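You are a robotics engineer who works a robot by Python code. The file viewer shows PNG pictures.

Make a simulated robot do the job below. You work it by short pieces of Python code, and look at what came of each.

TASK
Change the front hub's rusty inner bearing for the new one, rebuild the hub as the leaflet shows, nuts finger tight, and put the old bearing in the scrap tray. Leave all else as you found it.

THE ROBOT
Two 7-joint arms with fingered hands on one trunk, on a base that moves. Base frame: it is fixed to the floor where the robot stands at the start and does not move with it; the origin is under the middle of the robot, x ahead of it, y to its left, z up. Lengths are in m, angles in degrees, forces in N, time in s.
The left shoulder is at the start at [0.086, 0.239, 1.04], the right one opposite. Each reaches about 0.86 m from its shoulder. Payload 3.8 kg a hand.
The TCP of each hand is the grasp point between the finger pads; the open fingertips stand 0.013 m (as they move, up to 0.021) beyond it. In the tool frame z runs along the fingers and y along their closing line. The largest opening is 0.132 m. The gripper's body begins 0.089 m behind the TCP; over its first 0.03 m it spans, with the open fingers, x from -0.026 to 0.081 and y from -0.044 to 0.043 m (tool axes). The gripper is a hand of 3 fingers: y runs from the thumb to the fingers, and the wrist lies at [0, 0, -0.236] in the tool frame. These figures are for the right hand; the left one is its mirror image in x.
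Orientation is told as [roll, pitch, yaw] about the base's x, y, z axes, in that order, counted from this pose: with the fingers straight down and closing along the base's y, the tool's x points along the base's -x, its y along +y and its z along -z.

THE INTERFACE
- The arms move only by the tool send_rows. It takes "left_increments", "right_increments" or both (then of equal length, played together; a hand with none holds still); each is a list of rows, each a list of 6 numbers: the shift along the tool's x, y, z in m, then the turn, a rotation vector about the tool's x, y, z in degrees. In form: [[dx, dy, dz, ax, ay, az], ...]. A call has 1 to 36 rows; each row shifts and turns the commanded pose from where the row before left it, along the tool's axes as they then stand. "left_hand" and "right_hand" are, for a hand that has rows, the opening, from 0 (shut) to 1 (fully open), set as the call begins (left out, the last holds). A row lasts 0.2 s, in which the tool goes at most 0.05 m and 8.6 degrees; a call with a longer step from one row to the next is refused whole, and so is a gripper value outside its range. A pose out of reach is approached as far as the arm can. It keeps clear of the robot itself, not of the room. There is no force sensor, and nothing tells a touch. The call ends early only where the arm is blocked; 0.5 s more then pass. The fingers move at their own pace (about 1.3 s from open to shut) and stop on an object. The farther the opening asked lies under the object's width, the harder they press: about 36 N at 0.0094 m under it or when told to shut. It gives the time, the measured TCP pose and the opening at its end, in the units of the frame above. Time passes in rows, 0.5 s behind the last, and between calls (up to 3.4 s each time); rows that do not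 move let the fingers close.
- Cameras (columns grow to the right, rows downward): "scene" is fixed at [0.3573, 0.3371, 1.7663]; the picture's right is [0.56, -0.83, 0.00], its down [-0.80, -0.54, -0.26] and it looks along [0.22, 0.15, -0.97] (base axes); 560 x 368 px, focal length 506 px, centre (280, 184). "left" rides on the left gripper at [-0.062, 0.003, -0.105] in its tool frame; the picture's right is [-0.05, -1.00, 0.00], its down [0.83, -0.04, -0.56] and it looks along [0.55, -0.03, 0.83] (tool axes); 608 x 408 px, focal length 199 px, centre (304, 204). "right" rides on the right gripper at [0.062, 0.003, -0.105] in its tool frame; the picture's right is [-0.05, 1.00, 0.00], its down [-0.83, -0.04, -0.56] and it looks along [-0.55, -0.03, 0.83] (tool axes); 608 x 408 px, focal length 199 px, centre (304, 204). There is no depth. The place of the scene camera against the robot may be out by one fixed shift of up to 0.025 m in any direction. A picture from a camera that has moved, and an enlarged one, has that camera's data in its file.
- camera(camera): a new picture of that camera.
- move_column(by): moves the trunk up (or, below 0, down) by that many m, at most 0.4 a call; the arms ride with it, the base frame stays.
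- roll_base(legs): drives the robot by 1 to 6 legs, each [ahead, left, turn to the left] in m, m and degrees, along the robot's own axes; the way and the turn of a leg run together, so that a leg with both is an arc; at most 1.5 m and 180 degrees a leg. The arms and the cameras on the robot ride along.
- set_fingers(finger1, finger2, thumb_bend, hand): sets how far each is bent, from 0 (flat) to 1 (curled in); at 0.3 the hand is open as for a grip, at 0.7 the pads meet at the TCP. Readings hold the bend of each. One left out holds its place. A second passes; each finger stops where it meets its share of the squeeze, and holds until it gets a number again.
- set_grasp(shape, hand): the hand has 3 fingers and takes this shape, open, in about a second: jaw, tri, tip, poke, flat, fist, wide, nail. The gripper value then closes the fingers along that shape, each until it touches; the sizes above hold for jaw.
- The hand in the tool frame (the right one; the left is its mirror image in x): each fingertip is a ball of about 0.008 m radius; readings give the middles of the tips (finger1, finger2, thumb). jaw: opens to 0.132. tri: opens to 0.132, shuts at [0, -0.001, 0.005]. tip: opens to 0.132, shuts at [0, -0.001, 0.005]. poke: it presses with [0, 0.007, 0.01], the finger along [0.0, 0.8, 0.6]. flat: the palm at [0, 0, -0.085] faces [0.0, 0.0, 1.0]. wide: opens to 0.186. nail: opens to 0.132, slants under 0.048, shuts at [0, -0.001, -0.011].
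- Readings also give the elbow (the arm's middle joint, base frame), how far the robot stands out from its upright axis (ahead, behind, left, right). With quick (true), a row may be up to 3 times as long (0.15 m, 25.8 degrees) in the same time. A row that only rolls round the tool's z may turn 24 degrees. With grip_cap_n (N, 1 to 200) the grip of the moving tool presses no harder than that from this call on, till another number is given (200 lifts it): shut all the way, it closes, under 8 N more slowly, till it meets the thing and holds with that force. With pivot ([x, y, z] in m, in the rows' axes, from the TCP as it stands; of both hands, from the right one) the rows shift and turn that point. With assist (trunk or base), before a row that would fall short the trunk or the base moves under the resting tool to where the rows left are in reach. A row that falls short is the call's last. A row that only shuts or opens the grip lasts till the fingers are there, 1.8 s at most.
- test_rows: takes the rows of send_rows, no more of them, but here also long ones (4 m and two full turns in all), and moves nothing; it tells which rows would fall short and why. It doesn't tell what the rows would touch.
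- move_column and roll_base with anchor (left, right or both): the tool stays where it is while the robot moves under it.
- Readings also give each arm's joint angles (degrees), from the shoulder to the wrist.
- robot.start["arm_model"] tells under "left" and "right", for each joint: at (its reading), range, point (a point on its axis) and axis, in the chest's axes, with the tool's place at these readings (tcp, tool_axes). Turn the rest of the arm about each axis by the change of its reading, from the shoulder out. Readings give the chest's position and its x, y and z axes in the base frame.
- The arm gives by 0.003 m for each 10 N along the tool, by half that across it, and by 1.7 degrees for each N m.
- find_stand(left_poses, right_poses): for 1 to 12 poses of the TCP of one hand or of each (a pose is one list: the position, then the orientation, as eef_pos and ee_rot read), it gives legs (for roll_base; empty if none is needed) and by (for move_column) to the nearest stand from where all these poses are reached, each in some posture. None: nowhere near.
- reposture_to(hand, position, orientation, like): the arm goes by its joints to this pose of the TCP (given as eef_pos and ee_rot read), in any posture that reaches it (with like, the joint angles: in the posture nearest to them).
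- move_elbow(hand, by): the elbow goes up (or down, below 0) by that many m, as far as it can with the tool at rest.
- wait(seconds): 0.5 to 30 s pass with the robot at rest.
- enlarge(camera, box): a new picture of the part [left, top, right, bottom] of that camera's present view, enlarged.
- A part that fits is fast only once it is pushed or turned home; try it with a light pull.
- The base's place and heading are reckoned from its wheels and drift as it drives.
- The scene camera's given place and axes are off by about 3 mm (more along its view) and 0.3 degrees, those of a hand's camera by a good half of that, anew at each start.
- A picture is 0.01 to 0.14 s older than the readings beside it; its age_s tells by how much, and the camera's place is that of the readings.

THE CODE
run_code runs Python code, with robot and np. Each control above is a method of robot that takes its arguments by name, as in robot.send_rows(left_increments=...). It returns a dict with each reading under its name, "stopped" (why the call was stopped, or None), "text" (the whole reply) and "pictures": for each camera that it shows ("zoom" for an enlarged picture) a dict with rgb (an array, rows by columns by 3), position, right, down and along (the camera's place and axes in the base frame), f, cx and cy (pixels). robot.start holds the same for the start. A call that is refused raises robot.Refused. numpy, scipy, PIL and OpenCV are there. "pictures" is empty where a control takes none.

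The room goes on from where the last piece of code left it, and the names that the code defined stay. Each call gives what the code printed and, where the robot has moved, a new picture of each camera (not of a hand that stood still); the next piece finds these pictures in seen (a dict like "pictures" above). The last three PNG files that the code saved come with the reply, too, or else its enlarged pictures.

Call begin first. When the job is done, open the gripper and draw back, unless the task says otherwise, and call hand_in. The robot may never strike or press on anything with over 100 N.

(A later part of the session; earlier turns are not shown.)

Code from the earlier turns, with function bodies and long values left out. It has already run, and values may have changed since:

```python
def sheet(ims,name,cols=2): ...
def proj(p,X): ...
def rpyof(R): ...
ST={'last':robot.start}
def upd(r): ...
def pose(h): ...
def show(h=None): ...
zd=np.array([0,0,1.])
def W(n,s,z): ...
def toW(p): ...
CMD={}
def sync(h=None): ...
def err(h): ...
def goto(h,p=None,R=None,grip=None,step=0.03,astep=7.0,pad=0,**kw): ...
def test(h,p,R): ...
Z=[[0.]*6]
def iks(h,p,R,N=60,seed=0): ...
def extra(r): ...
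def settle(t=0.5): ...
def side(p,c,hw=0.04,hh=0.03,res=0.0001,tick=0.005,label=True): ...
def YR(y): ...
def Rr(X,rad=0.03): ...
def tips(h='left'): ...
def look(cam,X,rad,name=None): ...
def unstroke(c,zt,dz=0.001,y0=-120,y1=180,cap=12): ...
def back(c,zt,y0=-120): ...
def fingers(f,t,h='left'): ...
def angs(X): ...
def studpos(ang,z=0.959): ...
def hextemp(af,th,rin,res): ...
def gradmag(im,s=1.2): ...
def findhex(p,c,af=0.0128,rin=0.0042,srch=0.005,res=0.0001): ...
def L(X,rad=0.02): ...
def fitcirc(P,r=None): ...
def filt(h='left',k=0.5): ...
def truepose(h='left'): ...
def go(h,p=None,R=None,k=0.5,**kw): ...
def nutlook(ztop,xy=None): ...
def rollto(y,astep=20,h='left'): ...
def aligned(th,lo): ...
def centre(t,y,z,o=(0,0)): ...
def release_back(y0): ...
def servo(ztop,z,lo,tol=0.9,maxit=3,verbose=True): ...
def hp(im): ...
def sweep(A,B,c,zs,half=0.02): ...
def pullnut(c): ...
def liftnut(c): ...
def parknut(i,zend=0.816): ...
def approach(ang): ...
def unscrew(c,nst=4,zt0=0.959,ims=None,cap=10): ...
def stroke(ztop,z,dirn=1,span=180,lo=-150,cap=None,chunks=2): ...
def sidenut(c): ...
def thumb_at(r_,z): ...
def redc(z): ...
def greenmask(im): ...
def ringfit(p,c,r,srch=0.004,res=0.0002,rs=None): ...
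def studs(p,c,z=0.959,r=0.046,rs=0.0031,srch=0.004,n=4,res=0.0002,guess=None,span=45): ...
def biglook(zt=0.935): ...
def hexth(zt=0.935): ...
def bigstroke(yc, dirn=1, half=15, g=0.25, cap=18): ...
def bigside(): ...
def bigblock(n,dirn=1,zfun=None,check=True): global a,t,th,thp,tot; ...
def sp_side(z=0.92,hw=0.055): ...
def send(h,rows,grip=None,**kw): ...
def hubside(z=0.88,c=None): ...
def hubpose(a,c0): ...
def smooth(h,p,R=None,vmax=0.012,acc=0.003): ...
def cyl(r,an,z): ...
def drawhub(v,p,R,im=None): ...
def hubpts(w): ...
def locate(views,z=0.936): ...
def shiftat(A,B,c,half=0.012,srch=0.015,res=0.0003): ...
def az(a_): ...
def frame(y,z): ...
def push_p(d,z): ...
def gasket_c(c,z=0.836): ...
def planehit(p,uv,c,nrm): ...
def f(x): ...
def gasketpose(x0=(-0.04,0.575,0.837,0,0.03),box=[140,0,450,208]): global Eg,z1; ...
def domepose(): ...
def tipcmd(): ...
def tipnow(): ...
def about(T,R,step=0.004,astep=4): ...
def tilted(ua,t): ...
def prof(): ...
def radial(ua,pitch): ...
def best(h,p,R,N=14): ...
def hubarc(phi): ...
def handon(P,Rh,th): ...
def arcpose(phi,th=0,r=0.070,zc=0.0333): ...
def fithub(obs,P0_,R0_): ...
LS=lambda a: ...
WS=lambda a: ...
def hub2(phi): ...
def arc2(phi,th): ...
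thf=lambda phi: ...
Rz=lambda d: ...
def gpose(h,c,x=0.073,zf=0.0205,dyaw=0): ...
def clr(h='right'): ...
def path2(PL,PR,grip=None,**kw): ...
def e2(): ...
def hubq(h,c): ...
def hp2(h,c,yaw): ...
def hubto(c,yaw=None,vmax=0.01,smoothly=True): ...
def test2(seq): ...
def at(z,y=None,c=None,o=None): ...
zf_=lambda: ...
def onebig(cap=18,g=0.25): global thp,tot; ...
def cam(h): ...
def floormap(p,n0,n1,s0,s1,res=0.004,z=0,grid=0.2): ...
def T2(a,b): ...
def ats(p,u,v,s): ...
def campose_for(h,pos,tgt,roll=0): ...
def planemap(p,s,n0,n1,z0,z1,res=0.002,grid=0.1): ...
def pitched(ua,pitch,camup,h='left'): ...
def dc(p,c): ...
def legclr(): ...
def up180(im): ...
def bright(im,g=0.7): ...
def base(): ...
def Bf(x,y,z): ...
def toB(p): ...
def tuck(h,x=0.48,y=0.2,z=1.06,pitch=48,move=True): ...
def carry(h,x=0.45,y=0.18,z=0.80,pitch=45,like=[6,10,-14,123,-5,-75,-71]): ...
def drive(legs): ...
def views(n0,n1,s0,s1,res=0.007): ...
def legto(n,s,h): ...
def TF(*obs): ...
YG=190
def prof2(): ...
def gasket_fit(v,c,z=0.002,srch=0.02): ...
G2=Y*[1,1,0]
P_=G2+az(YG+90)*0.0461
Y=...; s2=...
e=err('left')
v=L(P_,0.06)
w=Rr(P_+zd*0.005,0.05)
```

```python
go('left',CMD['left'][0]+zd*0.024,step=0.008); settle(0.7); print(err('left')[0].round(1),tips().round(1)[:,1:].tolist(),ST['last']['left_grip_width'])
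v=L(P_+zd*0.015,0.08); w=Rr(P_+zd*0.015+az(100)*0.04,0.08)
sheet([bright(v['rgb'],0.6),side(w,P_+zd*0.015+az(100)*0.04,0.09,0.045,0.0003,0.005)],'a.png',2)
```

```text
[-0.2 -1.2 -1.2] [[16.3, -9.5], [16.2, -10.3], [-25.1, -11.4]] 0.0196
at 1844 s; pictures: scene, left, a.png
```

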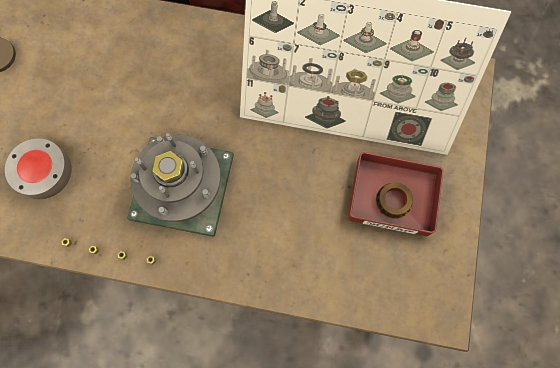

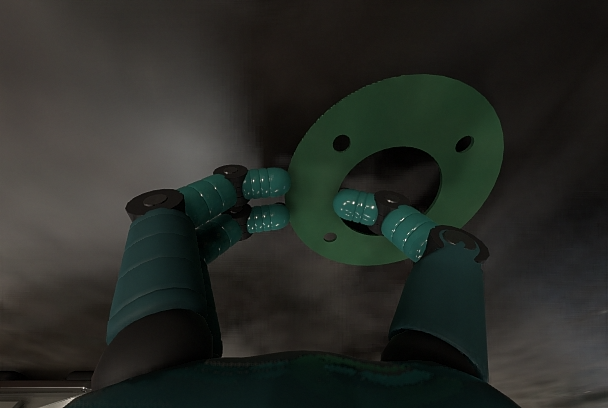

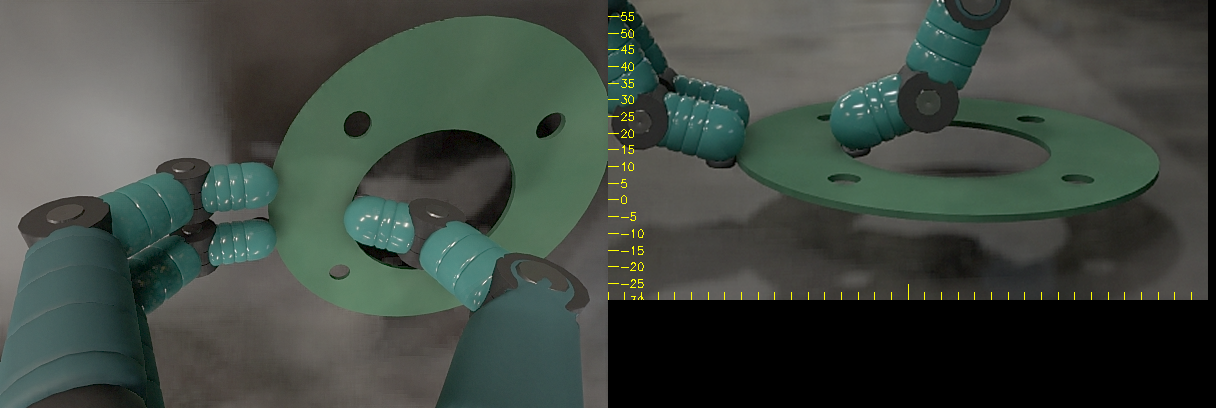

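```python
drive([[-0.24,-0.19,0]]); print(tips().round(1)[:,1:].tolist())
P_,R_=pose('left'); v=L(P_-R_[:,1]*0.045,0.08); w=Rr(P_-R_[:,1]*0.045,0.08)
sheet([bright(v['rgb'],0.6),side(w,P_-R_[:,1]*0.045,0.09,0.045,0.0003,0.005)],'a.png',2)
```

```text
[] base [3.005 2.546 0.   ] 100.0 [0.523, 0.295, 0.609, 0.312]
[[16.3, -9.5], [16.2, -10.3], [-25.1, -11.4]]
at 1847 s; pictures: scene, right, left, a.png
```

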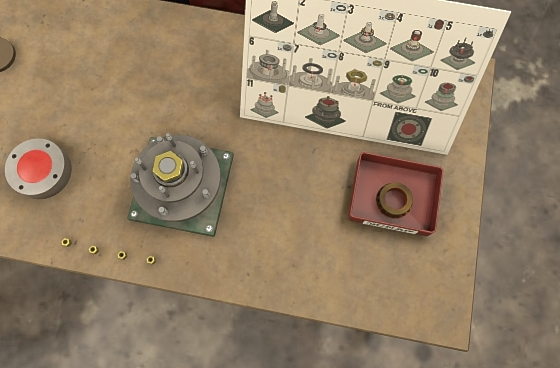

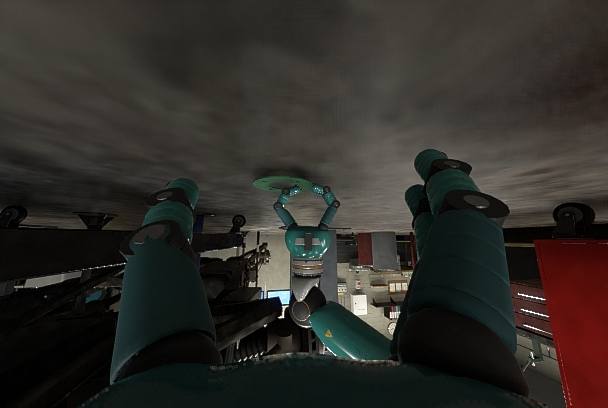

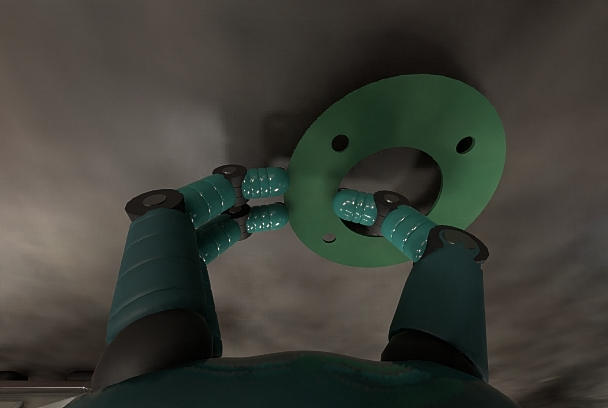

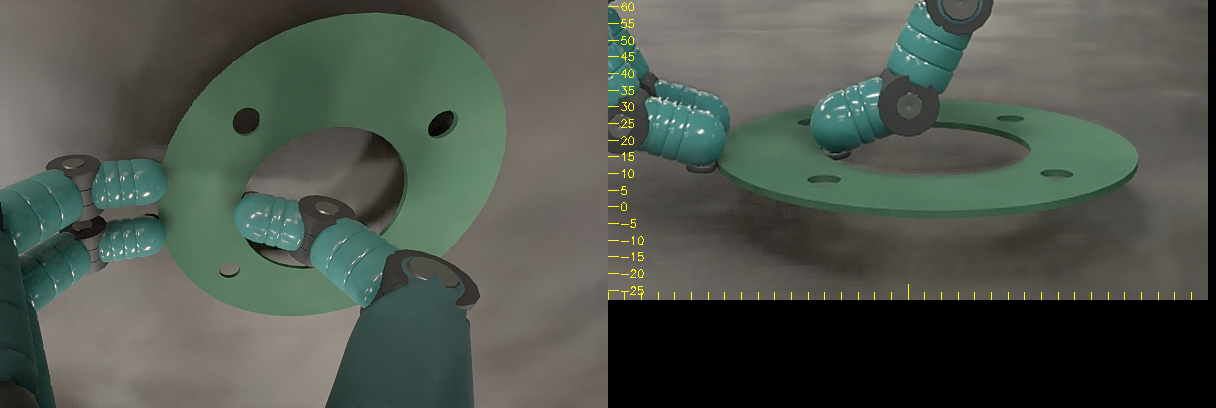

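```python
o,h0=base(); RG=radial(h0-90,0)
pl=Bf(0.42,0.30,0.20); print(test('left',pl,YR(YG))[:300]); print(best('left',pl,YR(YG),8))
pr=Bf(0.47,0.16,0.20); print(test('right',pr,RG)[:300]); print(best('right',pr,RG,10)); print(best('right',Bf(0.47,0.245,0.20),RG,10)); show()
```

```text
every row is in reach
left fingertips at the last pose, as now bent (base frame): [[1.786, 4.325, 0.21], [1.807, 4.338, 0.21], [1.774, 4.366, 0.211]]
[(26, [52, 74, -42, 118, 50, -70, -122], [2.45, 2.71, 0.56]), (26, [59, 78, -53, 118, -128, 65, 62], [2.44, 2.73, 0.58])]
every row is in reach
right fingertips at the last pose, as now bent (base frame): [[1.869, 4.471, 0.127], [1.882, 4.451, 0.127], [1.876, 4.462, 0.276]]
[(39, [75, 17, -63, 41, -12, 53, -144], [3.18, 2.91, 0.41]), (39, [79, 18, -76, 41, 4, 53, -150], [3.17, 2.92, 0.42])]
[]
left [1.6001, 4.2295, 0.0171] [0.0, 0.0, -147.3] w 0.0192 j [45.1, 36.8, 15.5, 50.7, -144.1, 61.1, -23.2] el [1.8153, 4.1015, 0.4172]
right [1.8353, 4.3917, 0.1014] [-3.0, -45.8, -142.6] w 0.1318 j [84.3, 7.7, -77.4, 49.2, 79.2, -20.2, -142.2] el [2.2224, 4.5349, 0.436]
at 1847 s; pictures: scene
```

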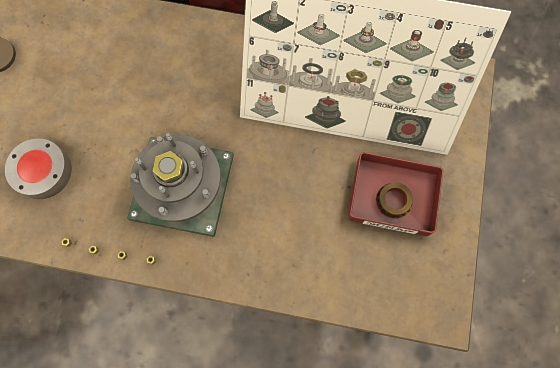

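```python
pr=Bf(0.45,0.02,0.22); print(test('right',pr,RG)[:200])
go('right',pr,RG,grip=0.25,step=0.035); show('right')
pl=Bf(0.40,0.21,0.22); t_=test('left',pl,YR(YG)); print(t_[:300]); print(test('right',Bf(0.45,0.16,0.22),RG)[:200])
if t_.startswith('every'):
    smooth('left',Bf(0.41,0.30,0.08),YR(YG),vmax=0.02); smooth('left',pl,YR(YG),vmax=0.02); filt('left'); settle(); show('left')
    P_,R_=pose('left'); v=L(P_-R_[:,1]*0.045,0.09); w=Rr(P_-R_[:,1]*0.045,0.09); print(toB(w['position']))
    for dz in [0,-0.003,-0.006]:
        Y,s2,im=gasket_fit(v,P_-R_[:,1]*0.05,P_[2]+dz,srch=0.01); print(toB(Y).round(4),s2)
    sheet([bright(v['rgb'],0.6),side(w,P_-R_[:,1]*0.045,0.09,0.045,0.0003,0.005)],'a.png',2)
```

```text
every row is in reach
right fingertips at the last pose, as now bent (base frame): [[1.998, 4.53, 0.147], [2.01, 4.51, 0.147], [2.005, 4.52, 0.296]]
right [2.0077, 4.5245, 0.2209] [-90.2, -0.1, -57.4] w 0.0325 j [80.4, 43.2, -91.6, 65.5, 22.7, 55.9, -161.7] el [2.3796, 4.6522, 0.4656]
every row is in reach
left fingertips at the last pose, as now bent (base frame): [[1.872, 4.355, 0.23], [1.893, 4.368, 0.23], [1.86, 4.396, 0.231]]
every row is in reach
right fingertips at the last pose, as now bent (base frame): [[1.88, 4.452, 0.195], [1.892, 4.432, 0.196], [1.887, 4.443, 0.246]]
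left [1.8755, 4.3762, 0.2175] [0.0, 0.0, -147.3] w 0.0199 j [46.0, 48.8, -28.1, 124.6, -144.4, 96.5, 54.6] el [1.7813, 4.0937, 0.4466]
[ 0.5139 -0.0864  0.2172]
[0.4516 0.2101 0.2175] 1.568253517150879
[0.4526 0.21   0.2145] 1.3113335371017456
[0.4527 0.2104 0.2115] 1.2067607641220093
at 1859 s; pictures: scene, right, left, a.png
```

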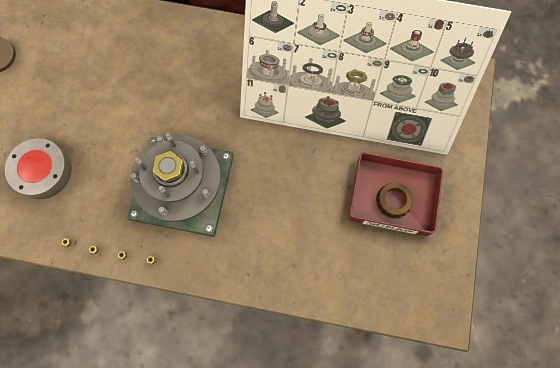

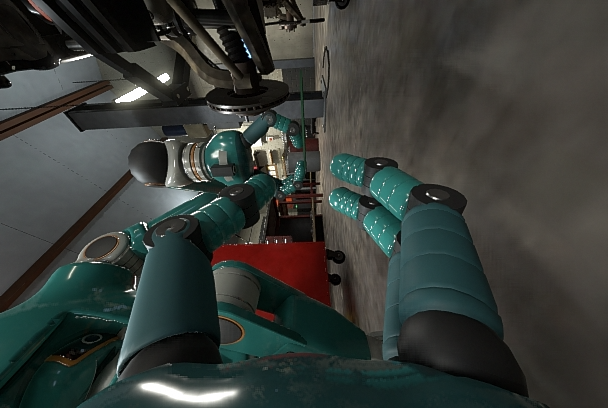

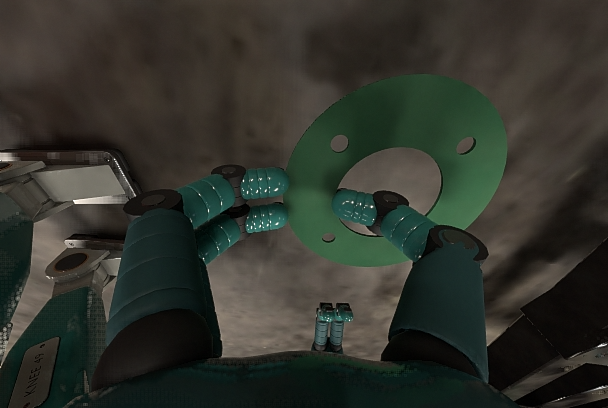

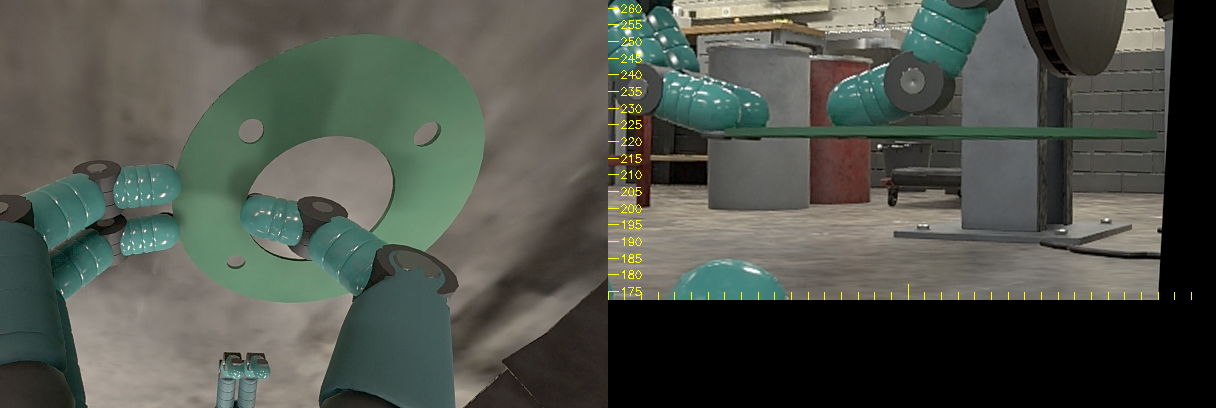

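```python
go('right',Bf(0.453,0.125,0.2205),RG,step=0.02); go('right',Bf(0.453,0.125,0.2205),RG); settle()
c_=Bf(0.453,0.21,0.22); w=Rr(c_,0.08); v=L(Bf(0.453,0.17,0.22),0.09); print(toB(pose('right')[0]),toB(w['position']))
sheet([bright(v['rgb'],0.6),side(w,c_,0.09,0.045,0.0003,0.005)],'a.png',2)
```

```text
[0.4519 0.124  0.2204] [0.5147 0.019  0.2178]
at 1861 s; pictures: scene, right, a.png
```

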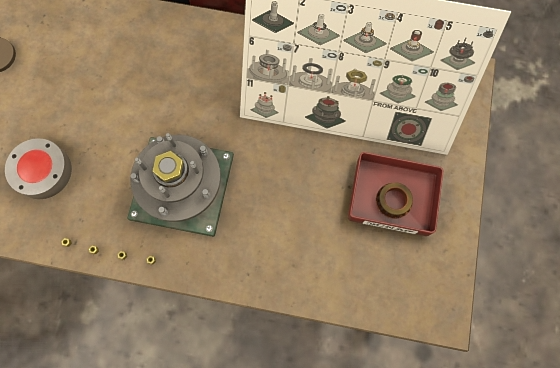

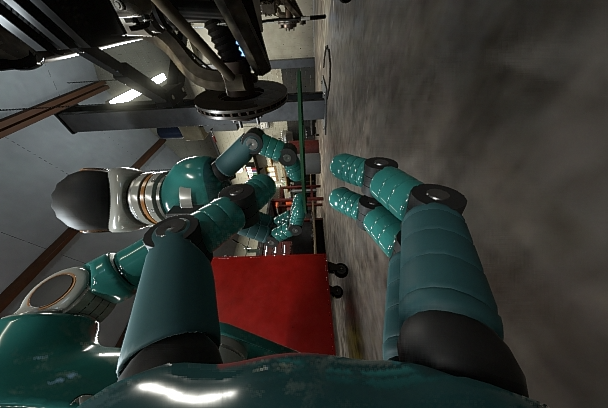

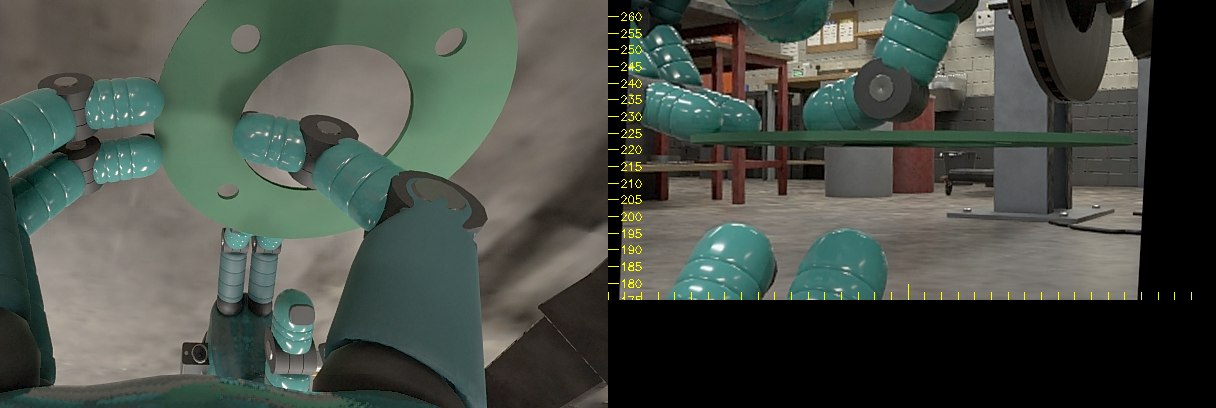

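```python
go('right',Bf(0.4535,0.158,0.2225),RG,step=0.008); go('right',Bf(0.4535,0.158,0.2225),RG,grip=0.08,pad=2)
a=Rr(c_,0.09)['rgb']
go('right',grip=0.0,pad=3,grip_cap_n=14); settle(0.5); print(tips('right').round(1).tolist(),tips().round(1)[:,1].tolist())
b=Rr(c_,0.09)['rgb']; v=L(c_,0.09)
sheet([a,b,bright(v['rgb'],0.6)],'a.png',3)
```

```text
[[12.2, 8.0, 4.2], [-11.8, 7.8, 4.2], [0.3, -5.5, 1.2]] [17.1, 17.0, -24.0]
at 1865 s; pictures: scene, right, a.png
```

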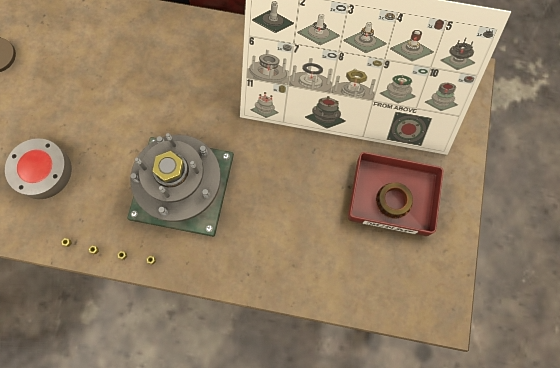

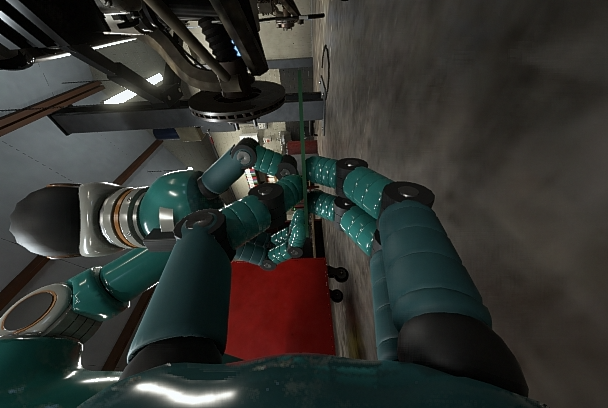

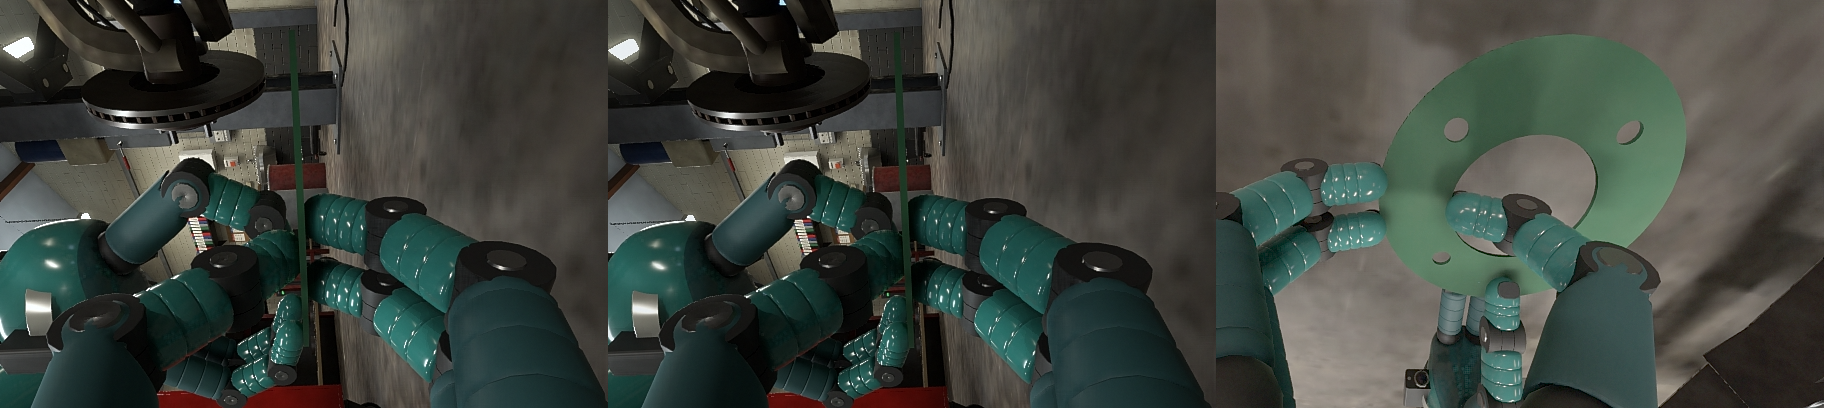

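```python
go('left',grip=0.28,pad=3,grip_cap_n=20); go('left',CMD['left'][0]+zd*0.05,step=0.008); settle(); print(tips('right').round(1).tolist())
w=Rr(c_,0.09); v=L(c_,0.09)
for dz in [0,-0.005,0.005]:
    Y,s2,im=gasket_fit(v,c_,0.2225+dz,srch=0.01); print(toB(Y).round(4),s2)
sheet([bright(v['rgb'],0.6),side(w,c_,0.09,0.045,0.0003,0.005)],'a.png',2)
```

```text
[[12.2, 8.0, 4.2], [-11.8, 7.8, 4.2], [0.3, -5.5, 1.2]]
[0.4507 0.2101 0.2225] 1.962356686592102
[0.4527 0.2098 0.2175] 1.5620940923690796
[0.4491 0.2094 0.2275] 1.4271347522735596
at 1869 s; pictures: scene, left, a.png
```

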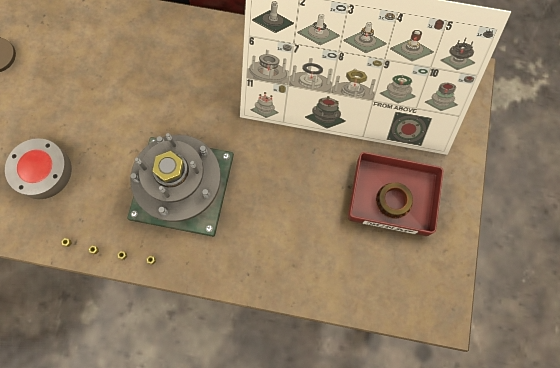

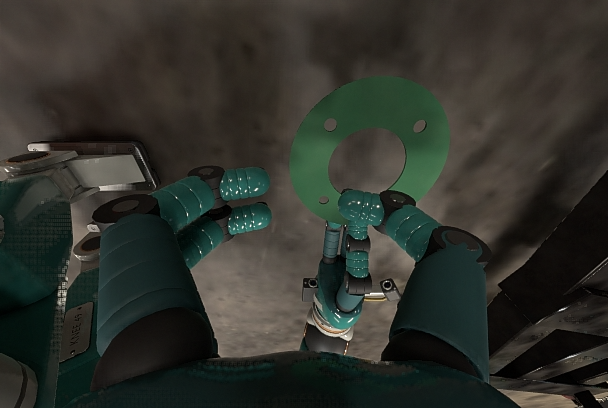

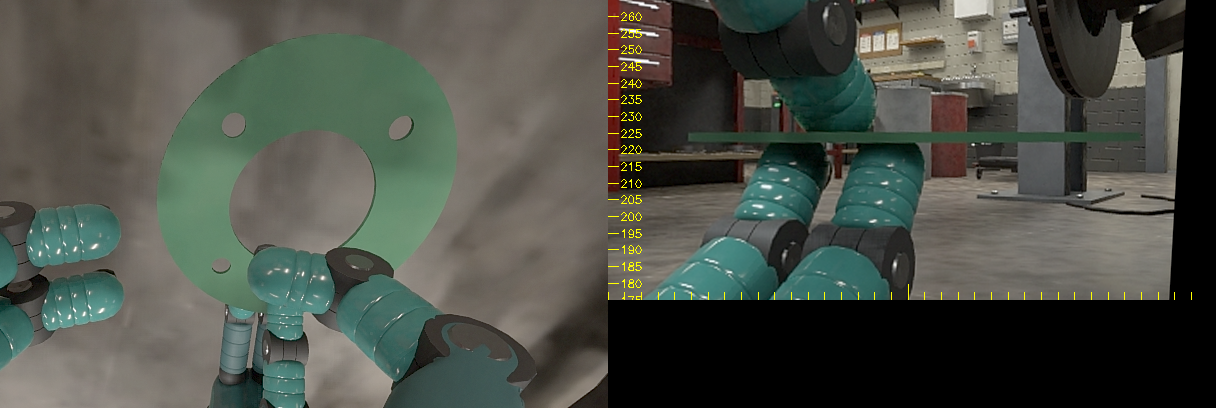

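```python
GK_T=pose('right')[1].T@(Bf(0.451,0.210,0.2235)-pose('right')[0]); print(GK_T)
go('left',Bf(0.40,0.33,0.27),YR(YG),step=0.03)
r=upd(robot.set_grasp(shape='jaw',hand='left')); sync('left')
drive([[-0.08,0,0]]); o,h0=base()
R1=radial(h0-135,10); print(test('right',Bf(0.52,-0.04,0.25),R1)[:200])
smooth('right',Bf(0.52,-0.04,0.25),R1,vmax=0.025); filt('right')
for by in [0.24,0.23]:
    r=upd(robot.move_column(by=by)); sync(); print(extra(r),r['stands out'],r['trunk travel left (down, up)'],tips('right')[:,1])
show()
R2=radial(h0+180,15); print(test('right',Bf(0.52,-0.14,0.82),R2)[:200])
```

```text
[-0.0025 -0.0007  0.0527]
[] base [3.02  2.468 0.   ] 100.1 [0.542, 0.295, 0.614, 0.345]
every row is in reach
right fingertips at the last pose, as now bent (base frame): [[2.065, 4.558, 0.241], [2.06, 4.535, 0.242], [2.061, 4.547, 0.256]]
[] [0.544, 0.299, 0.597, 0.435] [-0.245, 0.236] [ 6.5  7.4 -5.9]
[] [0.544, 0.28, 0.571, 0.38] [-0.475, 0.006] [ 6.5  7.4 -5.9]
left [1.8177, 4.2428, 0.7384] [0.3, 0.1, -147.5] w 0.1312 j [33.2, 59.2, -39.6, 100.7, -119.0, 83.2, 38.2] el [1.8144, 3.9494, 1.0261]
right [2.0645, 4.5466, 0.7192] [-80.0, -0.2, -102.2] w 0.0026 j [18.5, 15.0, -24.6, 71.0, -59.1, 22.0, -107.7] el [2.5182, 4.331, 0.8697]
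every row is in reach
right fingertips at the last pose, as now bent (base frame): [[2.158, 4.607, 0.813], [2.138, 4.594, 0.813], [2.147, 4.603, 0.826]]
at 1882 s; pictures: scene, right, left
```

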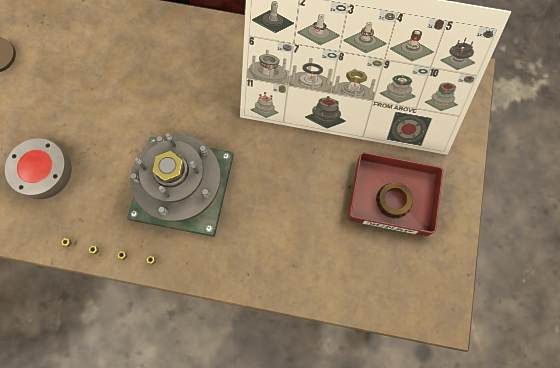

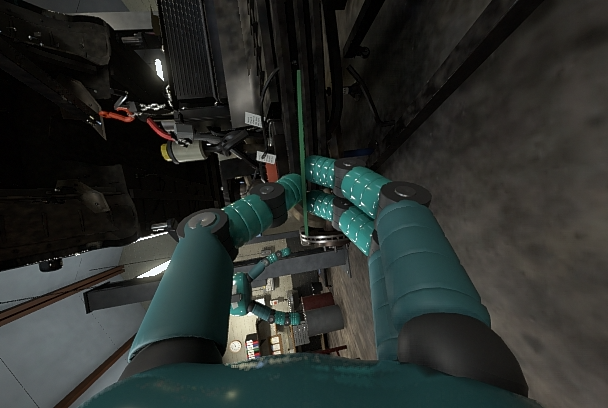

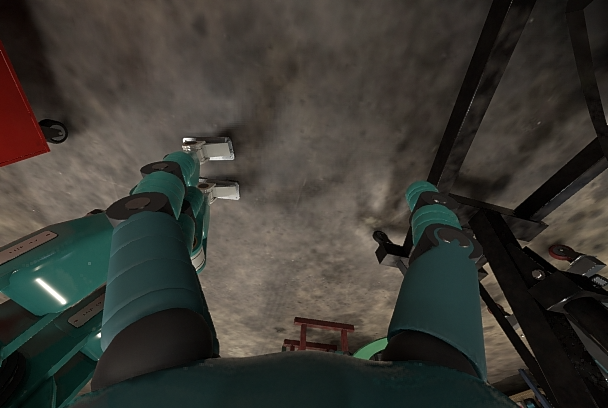

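```python
drive(legto(3.62,2.42,100)[:1]); o,h0=base()
R2=radial(h0+180,40); p_=Bf(0.46,-0.12,0.83); print(test('right',p_,R2)[:200])
smooth('right',p_,R2,vmax=0.025); filt('right'); show('right'); print(toB(ST['last']['right_elbow']))
carry('left',0.46,0.17,0.82,45,[5,-2,-6,122,-8,-73,-85])
print(ST['last']['stands out'],toB(ST['last']['left_elbow']),toB(ST['last']['right_elbow']),tips('right')[:,1])
```

```text
[] base [3.61  2.411 0.   ] 99.5 [0.545, 0.28, 0.572, 0.381]
every row is in reach
right fingertips at the last pose, as now bent (base frame): [[2.748, 4.721, 0.821], [2.727, 4.708, 0.821], [2.733, 4.721, 0.833]]
right [2.736, 4.7164, 0.8297] [-49.7, -0.3, -147.6] w 0.0019 j [39.9, 41.9, -60.5, 124.5, -1.7, -85.7, -102.2] el [3.1174, 4.6531, 0.9661]
[ 0.2025 -0.4103  0.9661]
left [2.4897, 4.5618, 0.8208] [0.0, 44.9, -57.9] w 0.1312 j [7.4, -3.4, -10.3, 123.1, -11.5, -77.5, -81.7] el [2.6788, 4.1721, 0.8509]
[0.483, 0.28, 0.302, 0.483] [0.0292 0.2171 0.8509] [ 0.2025 -0.4103  0.9661] [ 8.   8.4 -6. ]
at 1895 s; pictures: scene, right, left
```

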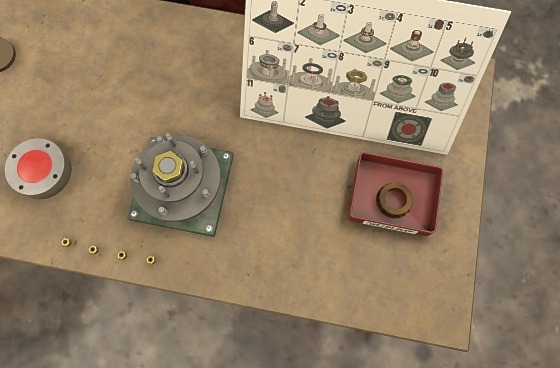

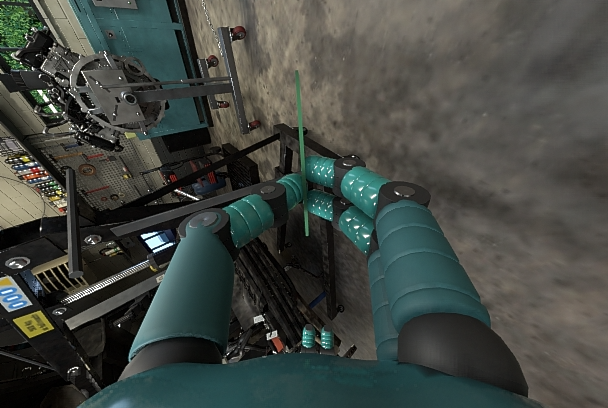

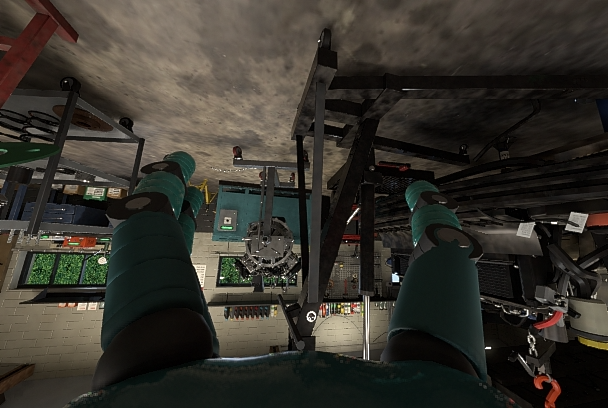

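```python
r=upd(robot.move_elbow(hand='right',by=-0.105)); print(extra(r),toB(r['right_elbow']).round(3),r['stands out']); show('right'); sync()
drive([[0,0,165]])
def view1(n0,n1,s0,s1,res=0.005):
    a_=cam('left'); sheet([bright(up180(a_['rgb'])),floormap(a_,n0,n1,s0,s1,res=res,grid=0.4)],'a.png',2); return a_
a_=view1(2.2,4.6,-1.6,2.0,0.006)
```

```text
[] [ 0.08  -0.312  0.866] [0.484, 0.28, 0.302, 0.383]
right [2.7358, 4.7156, 0.8301] [-49.6, -0.2, -147.6] w 0.0012 j [15.2, 16.3, -31.4, 123.3, -13.8, -80.2, -140.9] el [3.0997, 4.4976, 0.8661]
[] base [3.609 2.413 0.   ] -95.7 [0.484, 0.28, 0.302, 0.383]
at 1904 s; pictures: scene, right, left, a.png
```

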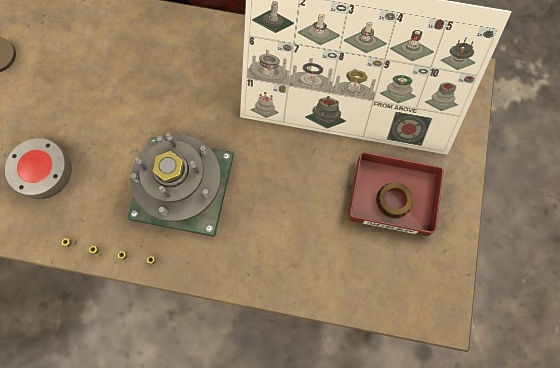

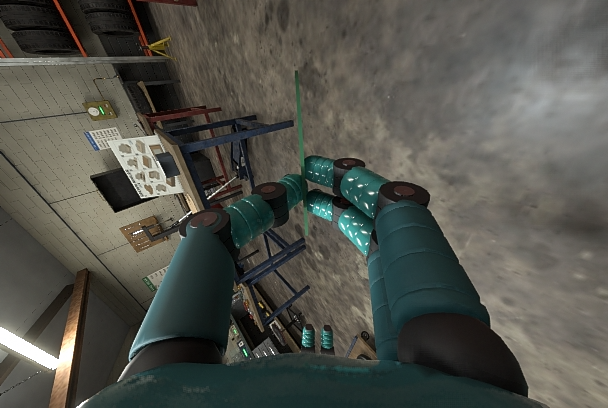

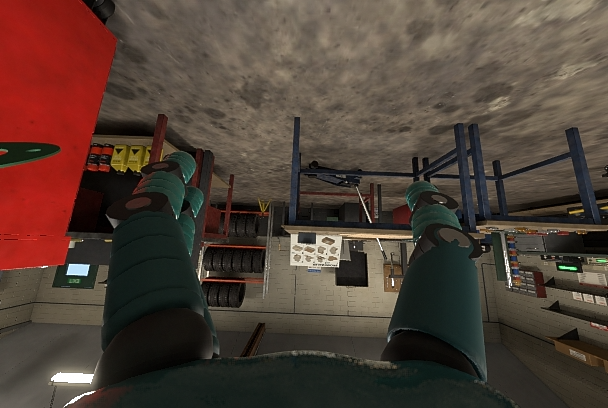

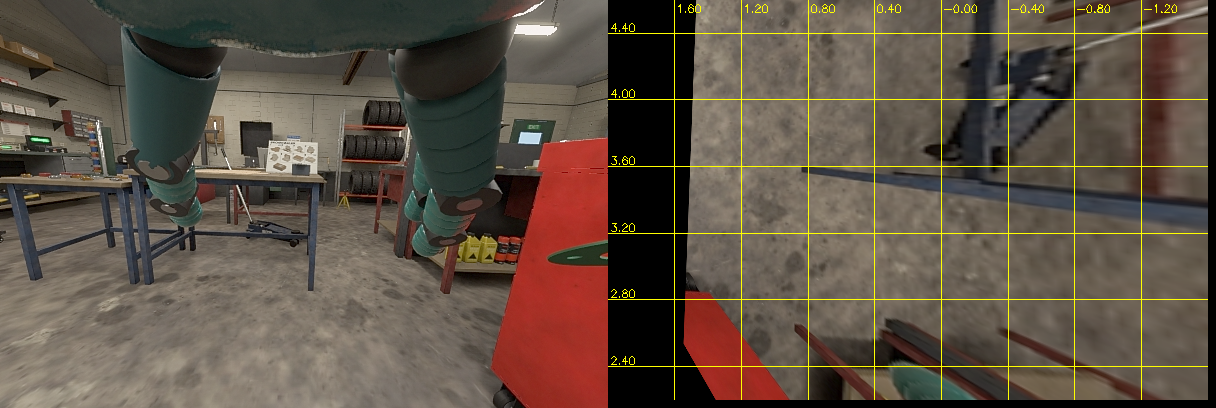

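```python
send('right',[[0,0,0,0,0,10]]*6); sync('right'); p_,R_=pose('right')
o=[q for q in iks('right',p_,R_,N=40) if q[0]>10 and abs(q[1][4])<60]; o.sort(key=lambda q:abs(abs(toB(q[2])[1])-0.215)); print([(round(m),q.round().tolist(),toB(e).round(2).tolist()) for m,q,e in o[:2]])
r=upd(robot.reposture_to(hand='right',position=p_.tolist(),orientation=list(map(float,rpyof(R_))),like=[7,-4,-11,122,-12,-77,-115])); sync(); show('right'); print(r['stands out'],tips('right')[:,1])
if r['stands out'][3]<0.32:
    drive(legto(3.47,1.68,-117)); a_=view1(2.2,4.2,-1.0,1.6,0.005)
```

```text
[(19, [6.0, -4.0, -19.0, 123.0, -19.0, -73.0, -105.0], [0.02, -0.21, 0.85]), (21, [7.0, -1.0, -21.0, 123.0, -19.0, -75.0, -101.0], [0.03, -0.23, 0.85])]
Traceback (most recent call last):
  File "code235", line 3, in <module>
    r=upd(robot.reposture_to(hand='right',position=p_.tolist(),orientation=list(map(float,rpyof(R_))),like=[7,-4,-11,122,-12,-77,-115])); sync(); show('right'); print(r['stands out'],tips('right')[:,1])
          ~~~~~~~~~~~~~~~~~~^^^^^^^^^^^^^^^^^^^^^^^^^^^^^^^^^^^^^^^^^^^^^^^^^^^^^^^^^^^^^^^^^^^^^^^^^^^^^^^^^^^^^^^^^^^^^^^^^^^^^^^^^^^
Refused: it found no way there; nothing moved
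at 1906 s; pictures: scene, right
```

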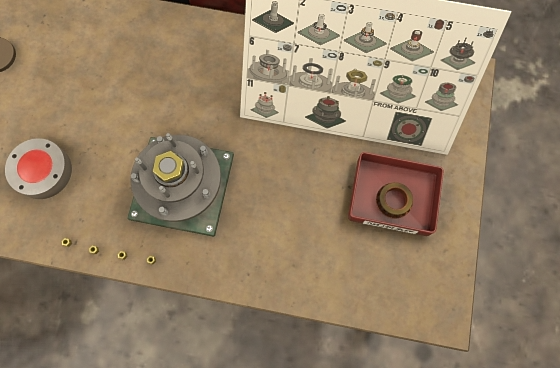

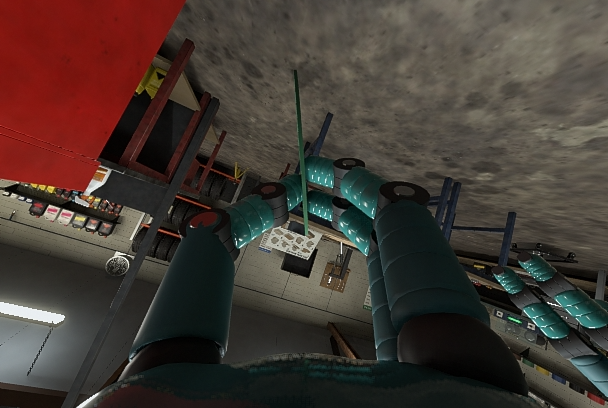

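```python
o,h0=base(); smooth('right',Bf(0.46,-0.17,0.82),pitched(h0+180,45,False,'right'),vmax=0.02); sync(); show('right')
try:
    carry('right',0.46,0.16,0.82,45,[5,-2,-6,122,-8,-73,-85])
except Exception as e:
    print(e); r=upd(robot.move_elbow(hand='right',by=-0.06)); print(extra(r)); sync()
print(ST['last']['stands out'],toB(ST['last']['right_elbow']),tips('right')[:,1])
```

```text
right [2.8499, 3.7739, 0.8187] [-0.2, -44.7, -72.9] w 0.0008 j [7.4, -3.9, -9.7, 123.2, -11.8, -78.0, -82.0] el [2.6804, 4.1723, 0.8537]
right [2.8595, 3.7765, 0.8206] [0.0, -45.1, -73.0] w 0.0008 j [7.2, -4.7, -11.0, 122.9, -13.3, -77.4, -81.3] el [2.6847, 4.1764, 0.8518]
[0.484, 0.28, 0.303, 0.303] [ 0.0282 -0.2091  0.8518] [ 6.5  6.7 -6. ]
at 1908 s; pictures: scene, right
```

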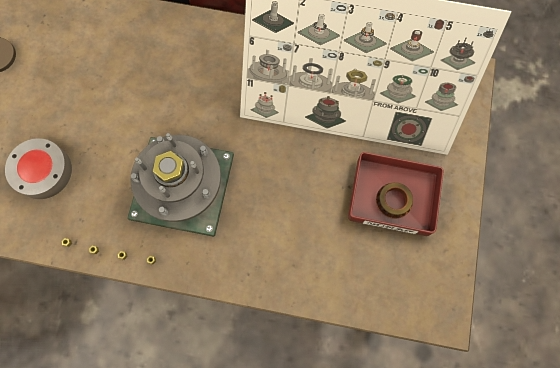

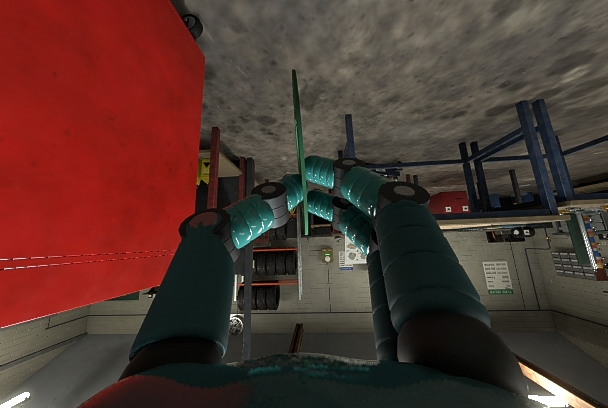

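```python
a3_,b3_=cam('left'),cam('right')
drive(legto(3.53,1.78,-117)); a_,b_=views(2.2,4.2,-1.0,1.8,0.005)
sheet([bright(up180(a3_['rgb'])),bright(up180(b3_['rgb']))],'c.png',2)
for nm,X in [('cab',W(2.955,1.5,0.936)),('blue',W(3.52,0.94,0.776)),('bench',W(2.68,0.95,0.879))]:
    print(nm,[np.round([608,408]-proj(p,X)).tolist() for p in (a_,b_,a3_,b3_)])
```

```text
[] base [3.528 1.776 0.   ] -116.0 [0.484, 0.28, 0.302, 0.303]
cab [[1183.0, 64.0], [605.0, 38.0], [561.0, 144.0], [426.0, 132.0]]
blue [[219.0, 196.0], [46.0, 211.0], [330.0, 179.0], [259.0, 180.0]]
bench [[462.0, 163.0], [359.0, 155.0], [475.0, 166.0], [400.0, 156.0]]
at 1913 s; pictures: scene, right, left, a.png, b.png, c.png
```

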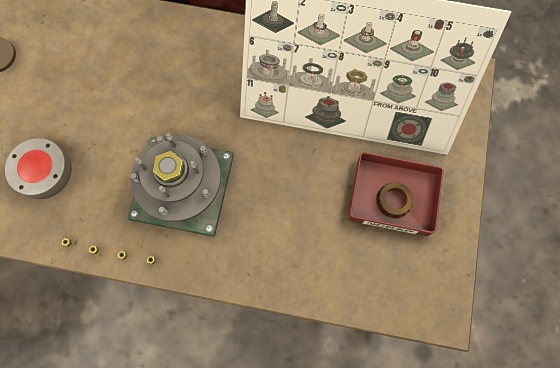

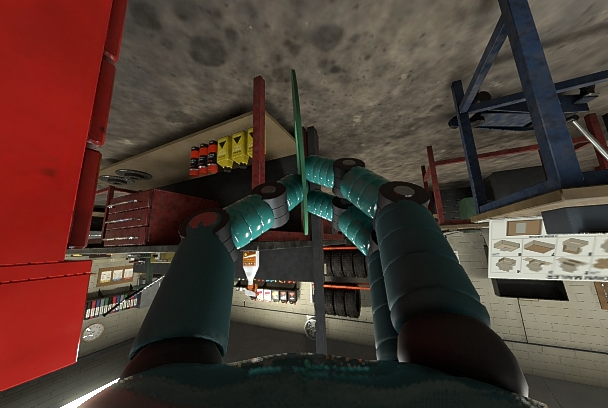

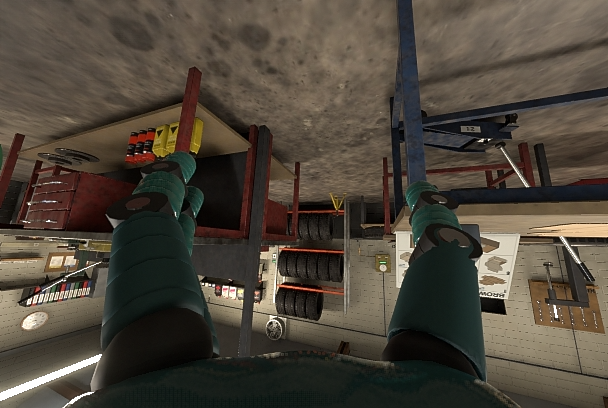

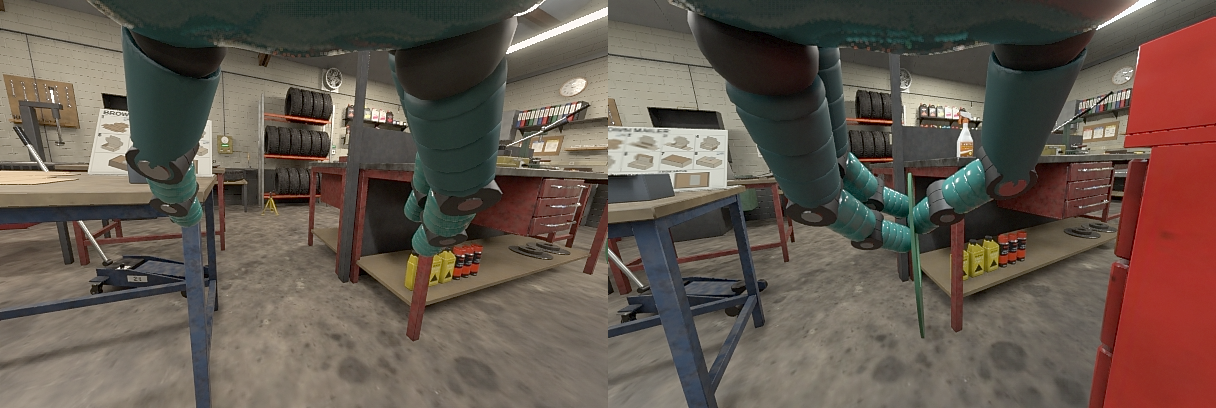

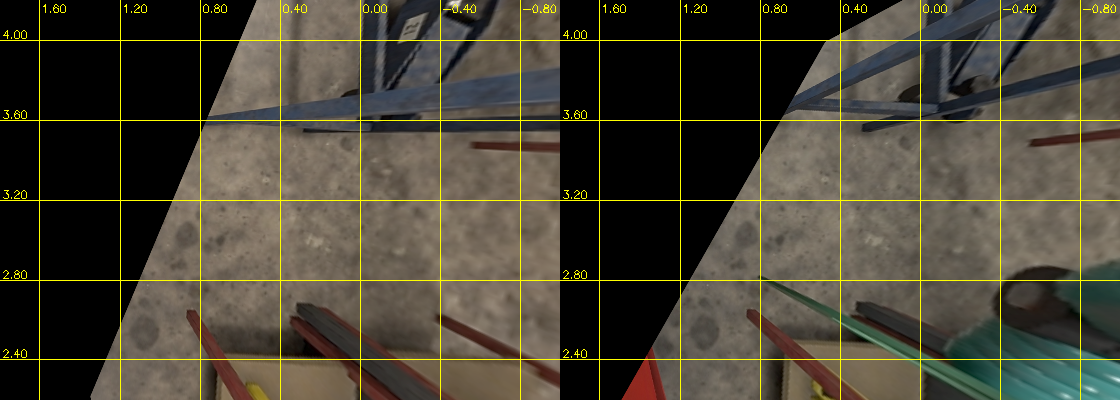

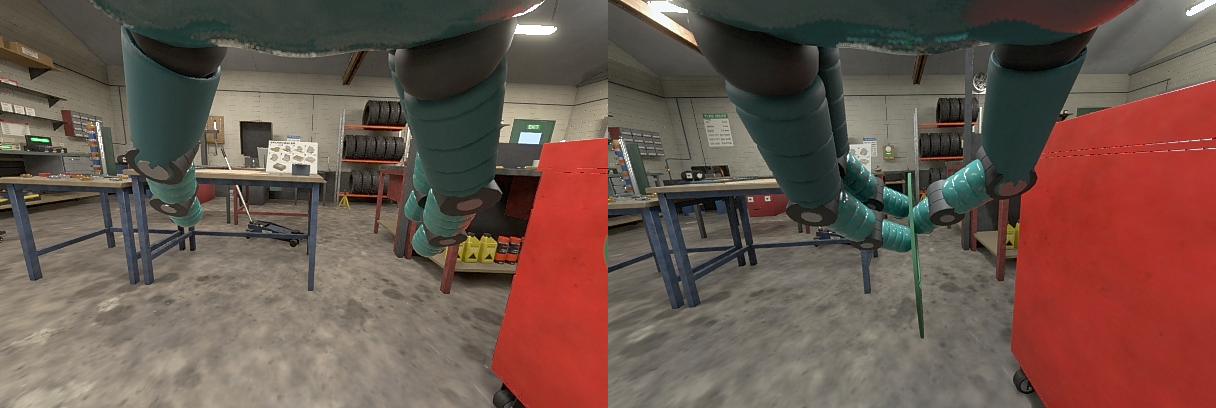

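```python
cabC,r1=TF((b_,532,45),(a3_,543,143)); blueC,r2=TF((b_,47,206),(a3_,323,177)); print(cabC,r1,blueC,r2)
for X in [cabC,blueC]: print(toB(W(*X)).round(3))
yc=(toB(W(*cabC))[1]+toB(W(*blueC))[1])/2; print(yc)
if abs(yc)<0.06:
    drive([[0.1,float(yc),0]]); drive([[0.68,0,0]]); drive([[0,0,18]])
    a_,b_=views(2.2,4.2,-1.8,0.8,0.005)
```

```text
[2.972 1.466 0.942] [0.0022, 0.0022] [3.55  0.868 0.779] [0.0007, 0.0007]
[ 0.522 -0.364  0.942]
[0.806 0.418 0.779]
0.02702815763228303
[] base [3.514 1.673 0.   ] -115.9 [0.484, 0.28, 0.303, 0.303]
[] base [3.214 1.062 0.   ] -115.5 [0.484, 0.28, 0.302, 0.303]
[] base [3.215 1.063 0.   ] -98.5 [0.484, 0.28, 0.302, 0.303]
at 1920 s; pictures: scene, right, left, a.png, b.png
```

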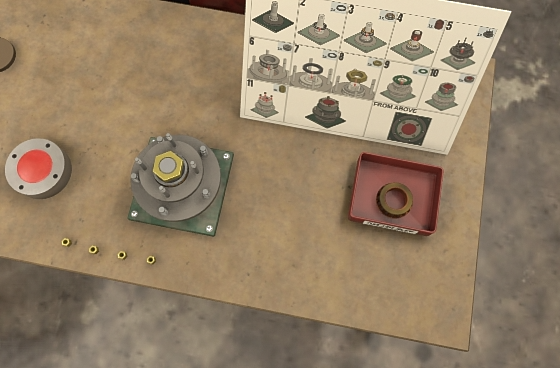

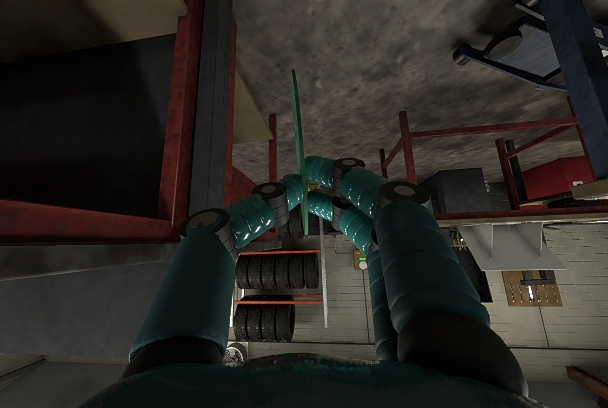

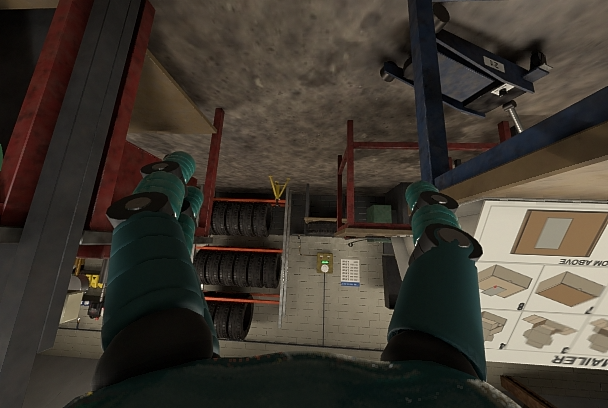

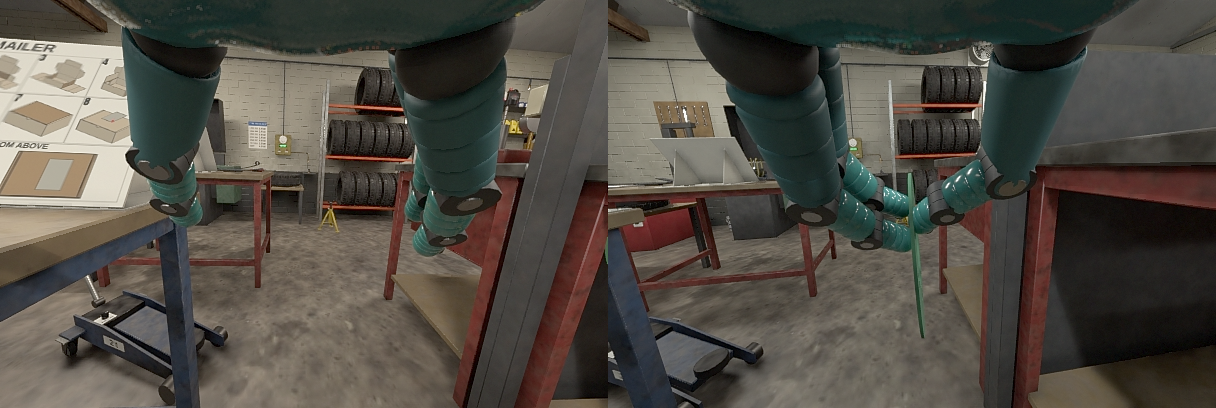

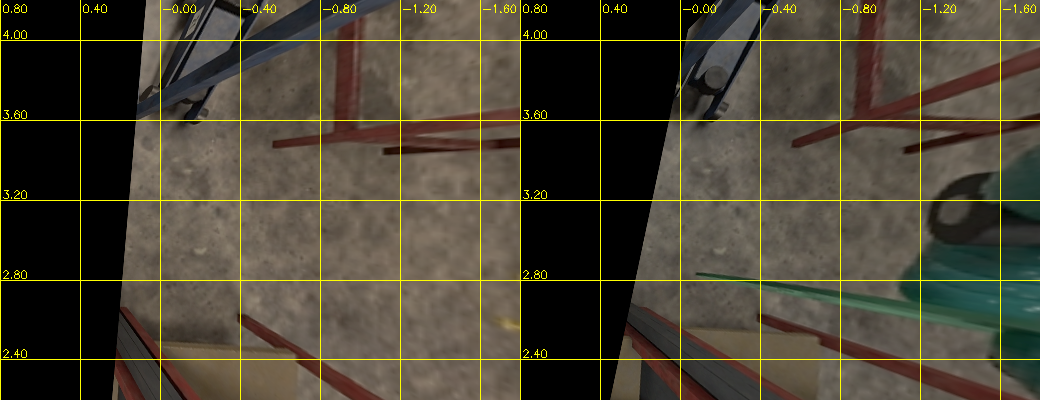

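```python
drive(legto(3.115,0.55,-93))
a4_,b4_=cam('left'),cam('right')
for nm,p,uv in []: pass
sheet([floormap(p,2.2,4.0,-1.8,0.4,res=0.004,grid=0.2) for p in (a4_,b4_)],'b.png',2)
sheet([bright(up180(a4_['rgb'])),bright(up180(b4_['rgb']))],'a.png',2)
```

```text
[] base [3.125 0.547 0.   ] -91.8 [0.484, 0.28, 0.302, 0.303]
at 1924 s; pictures: scene, right, left, b.png, a.png
```

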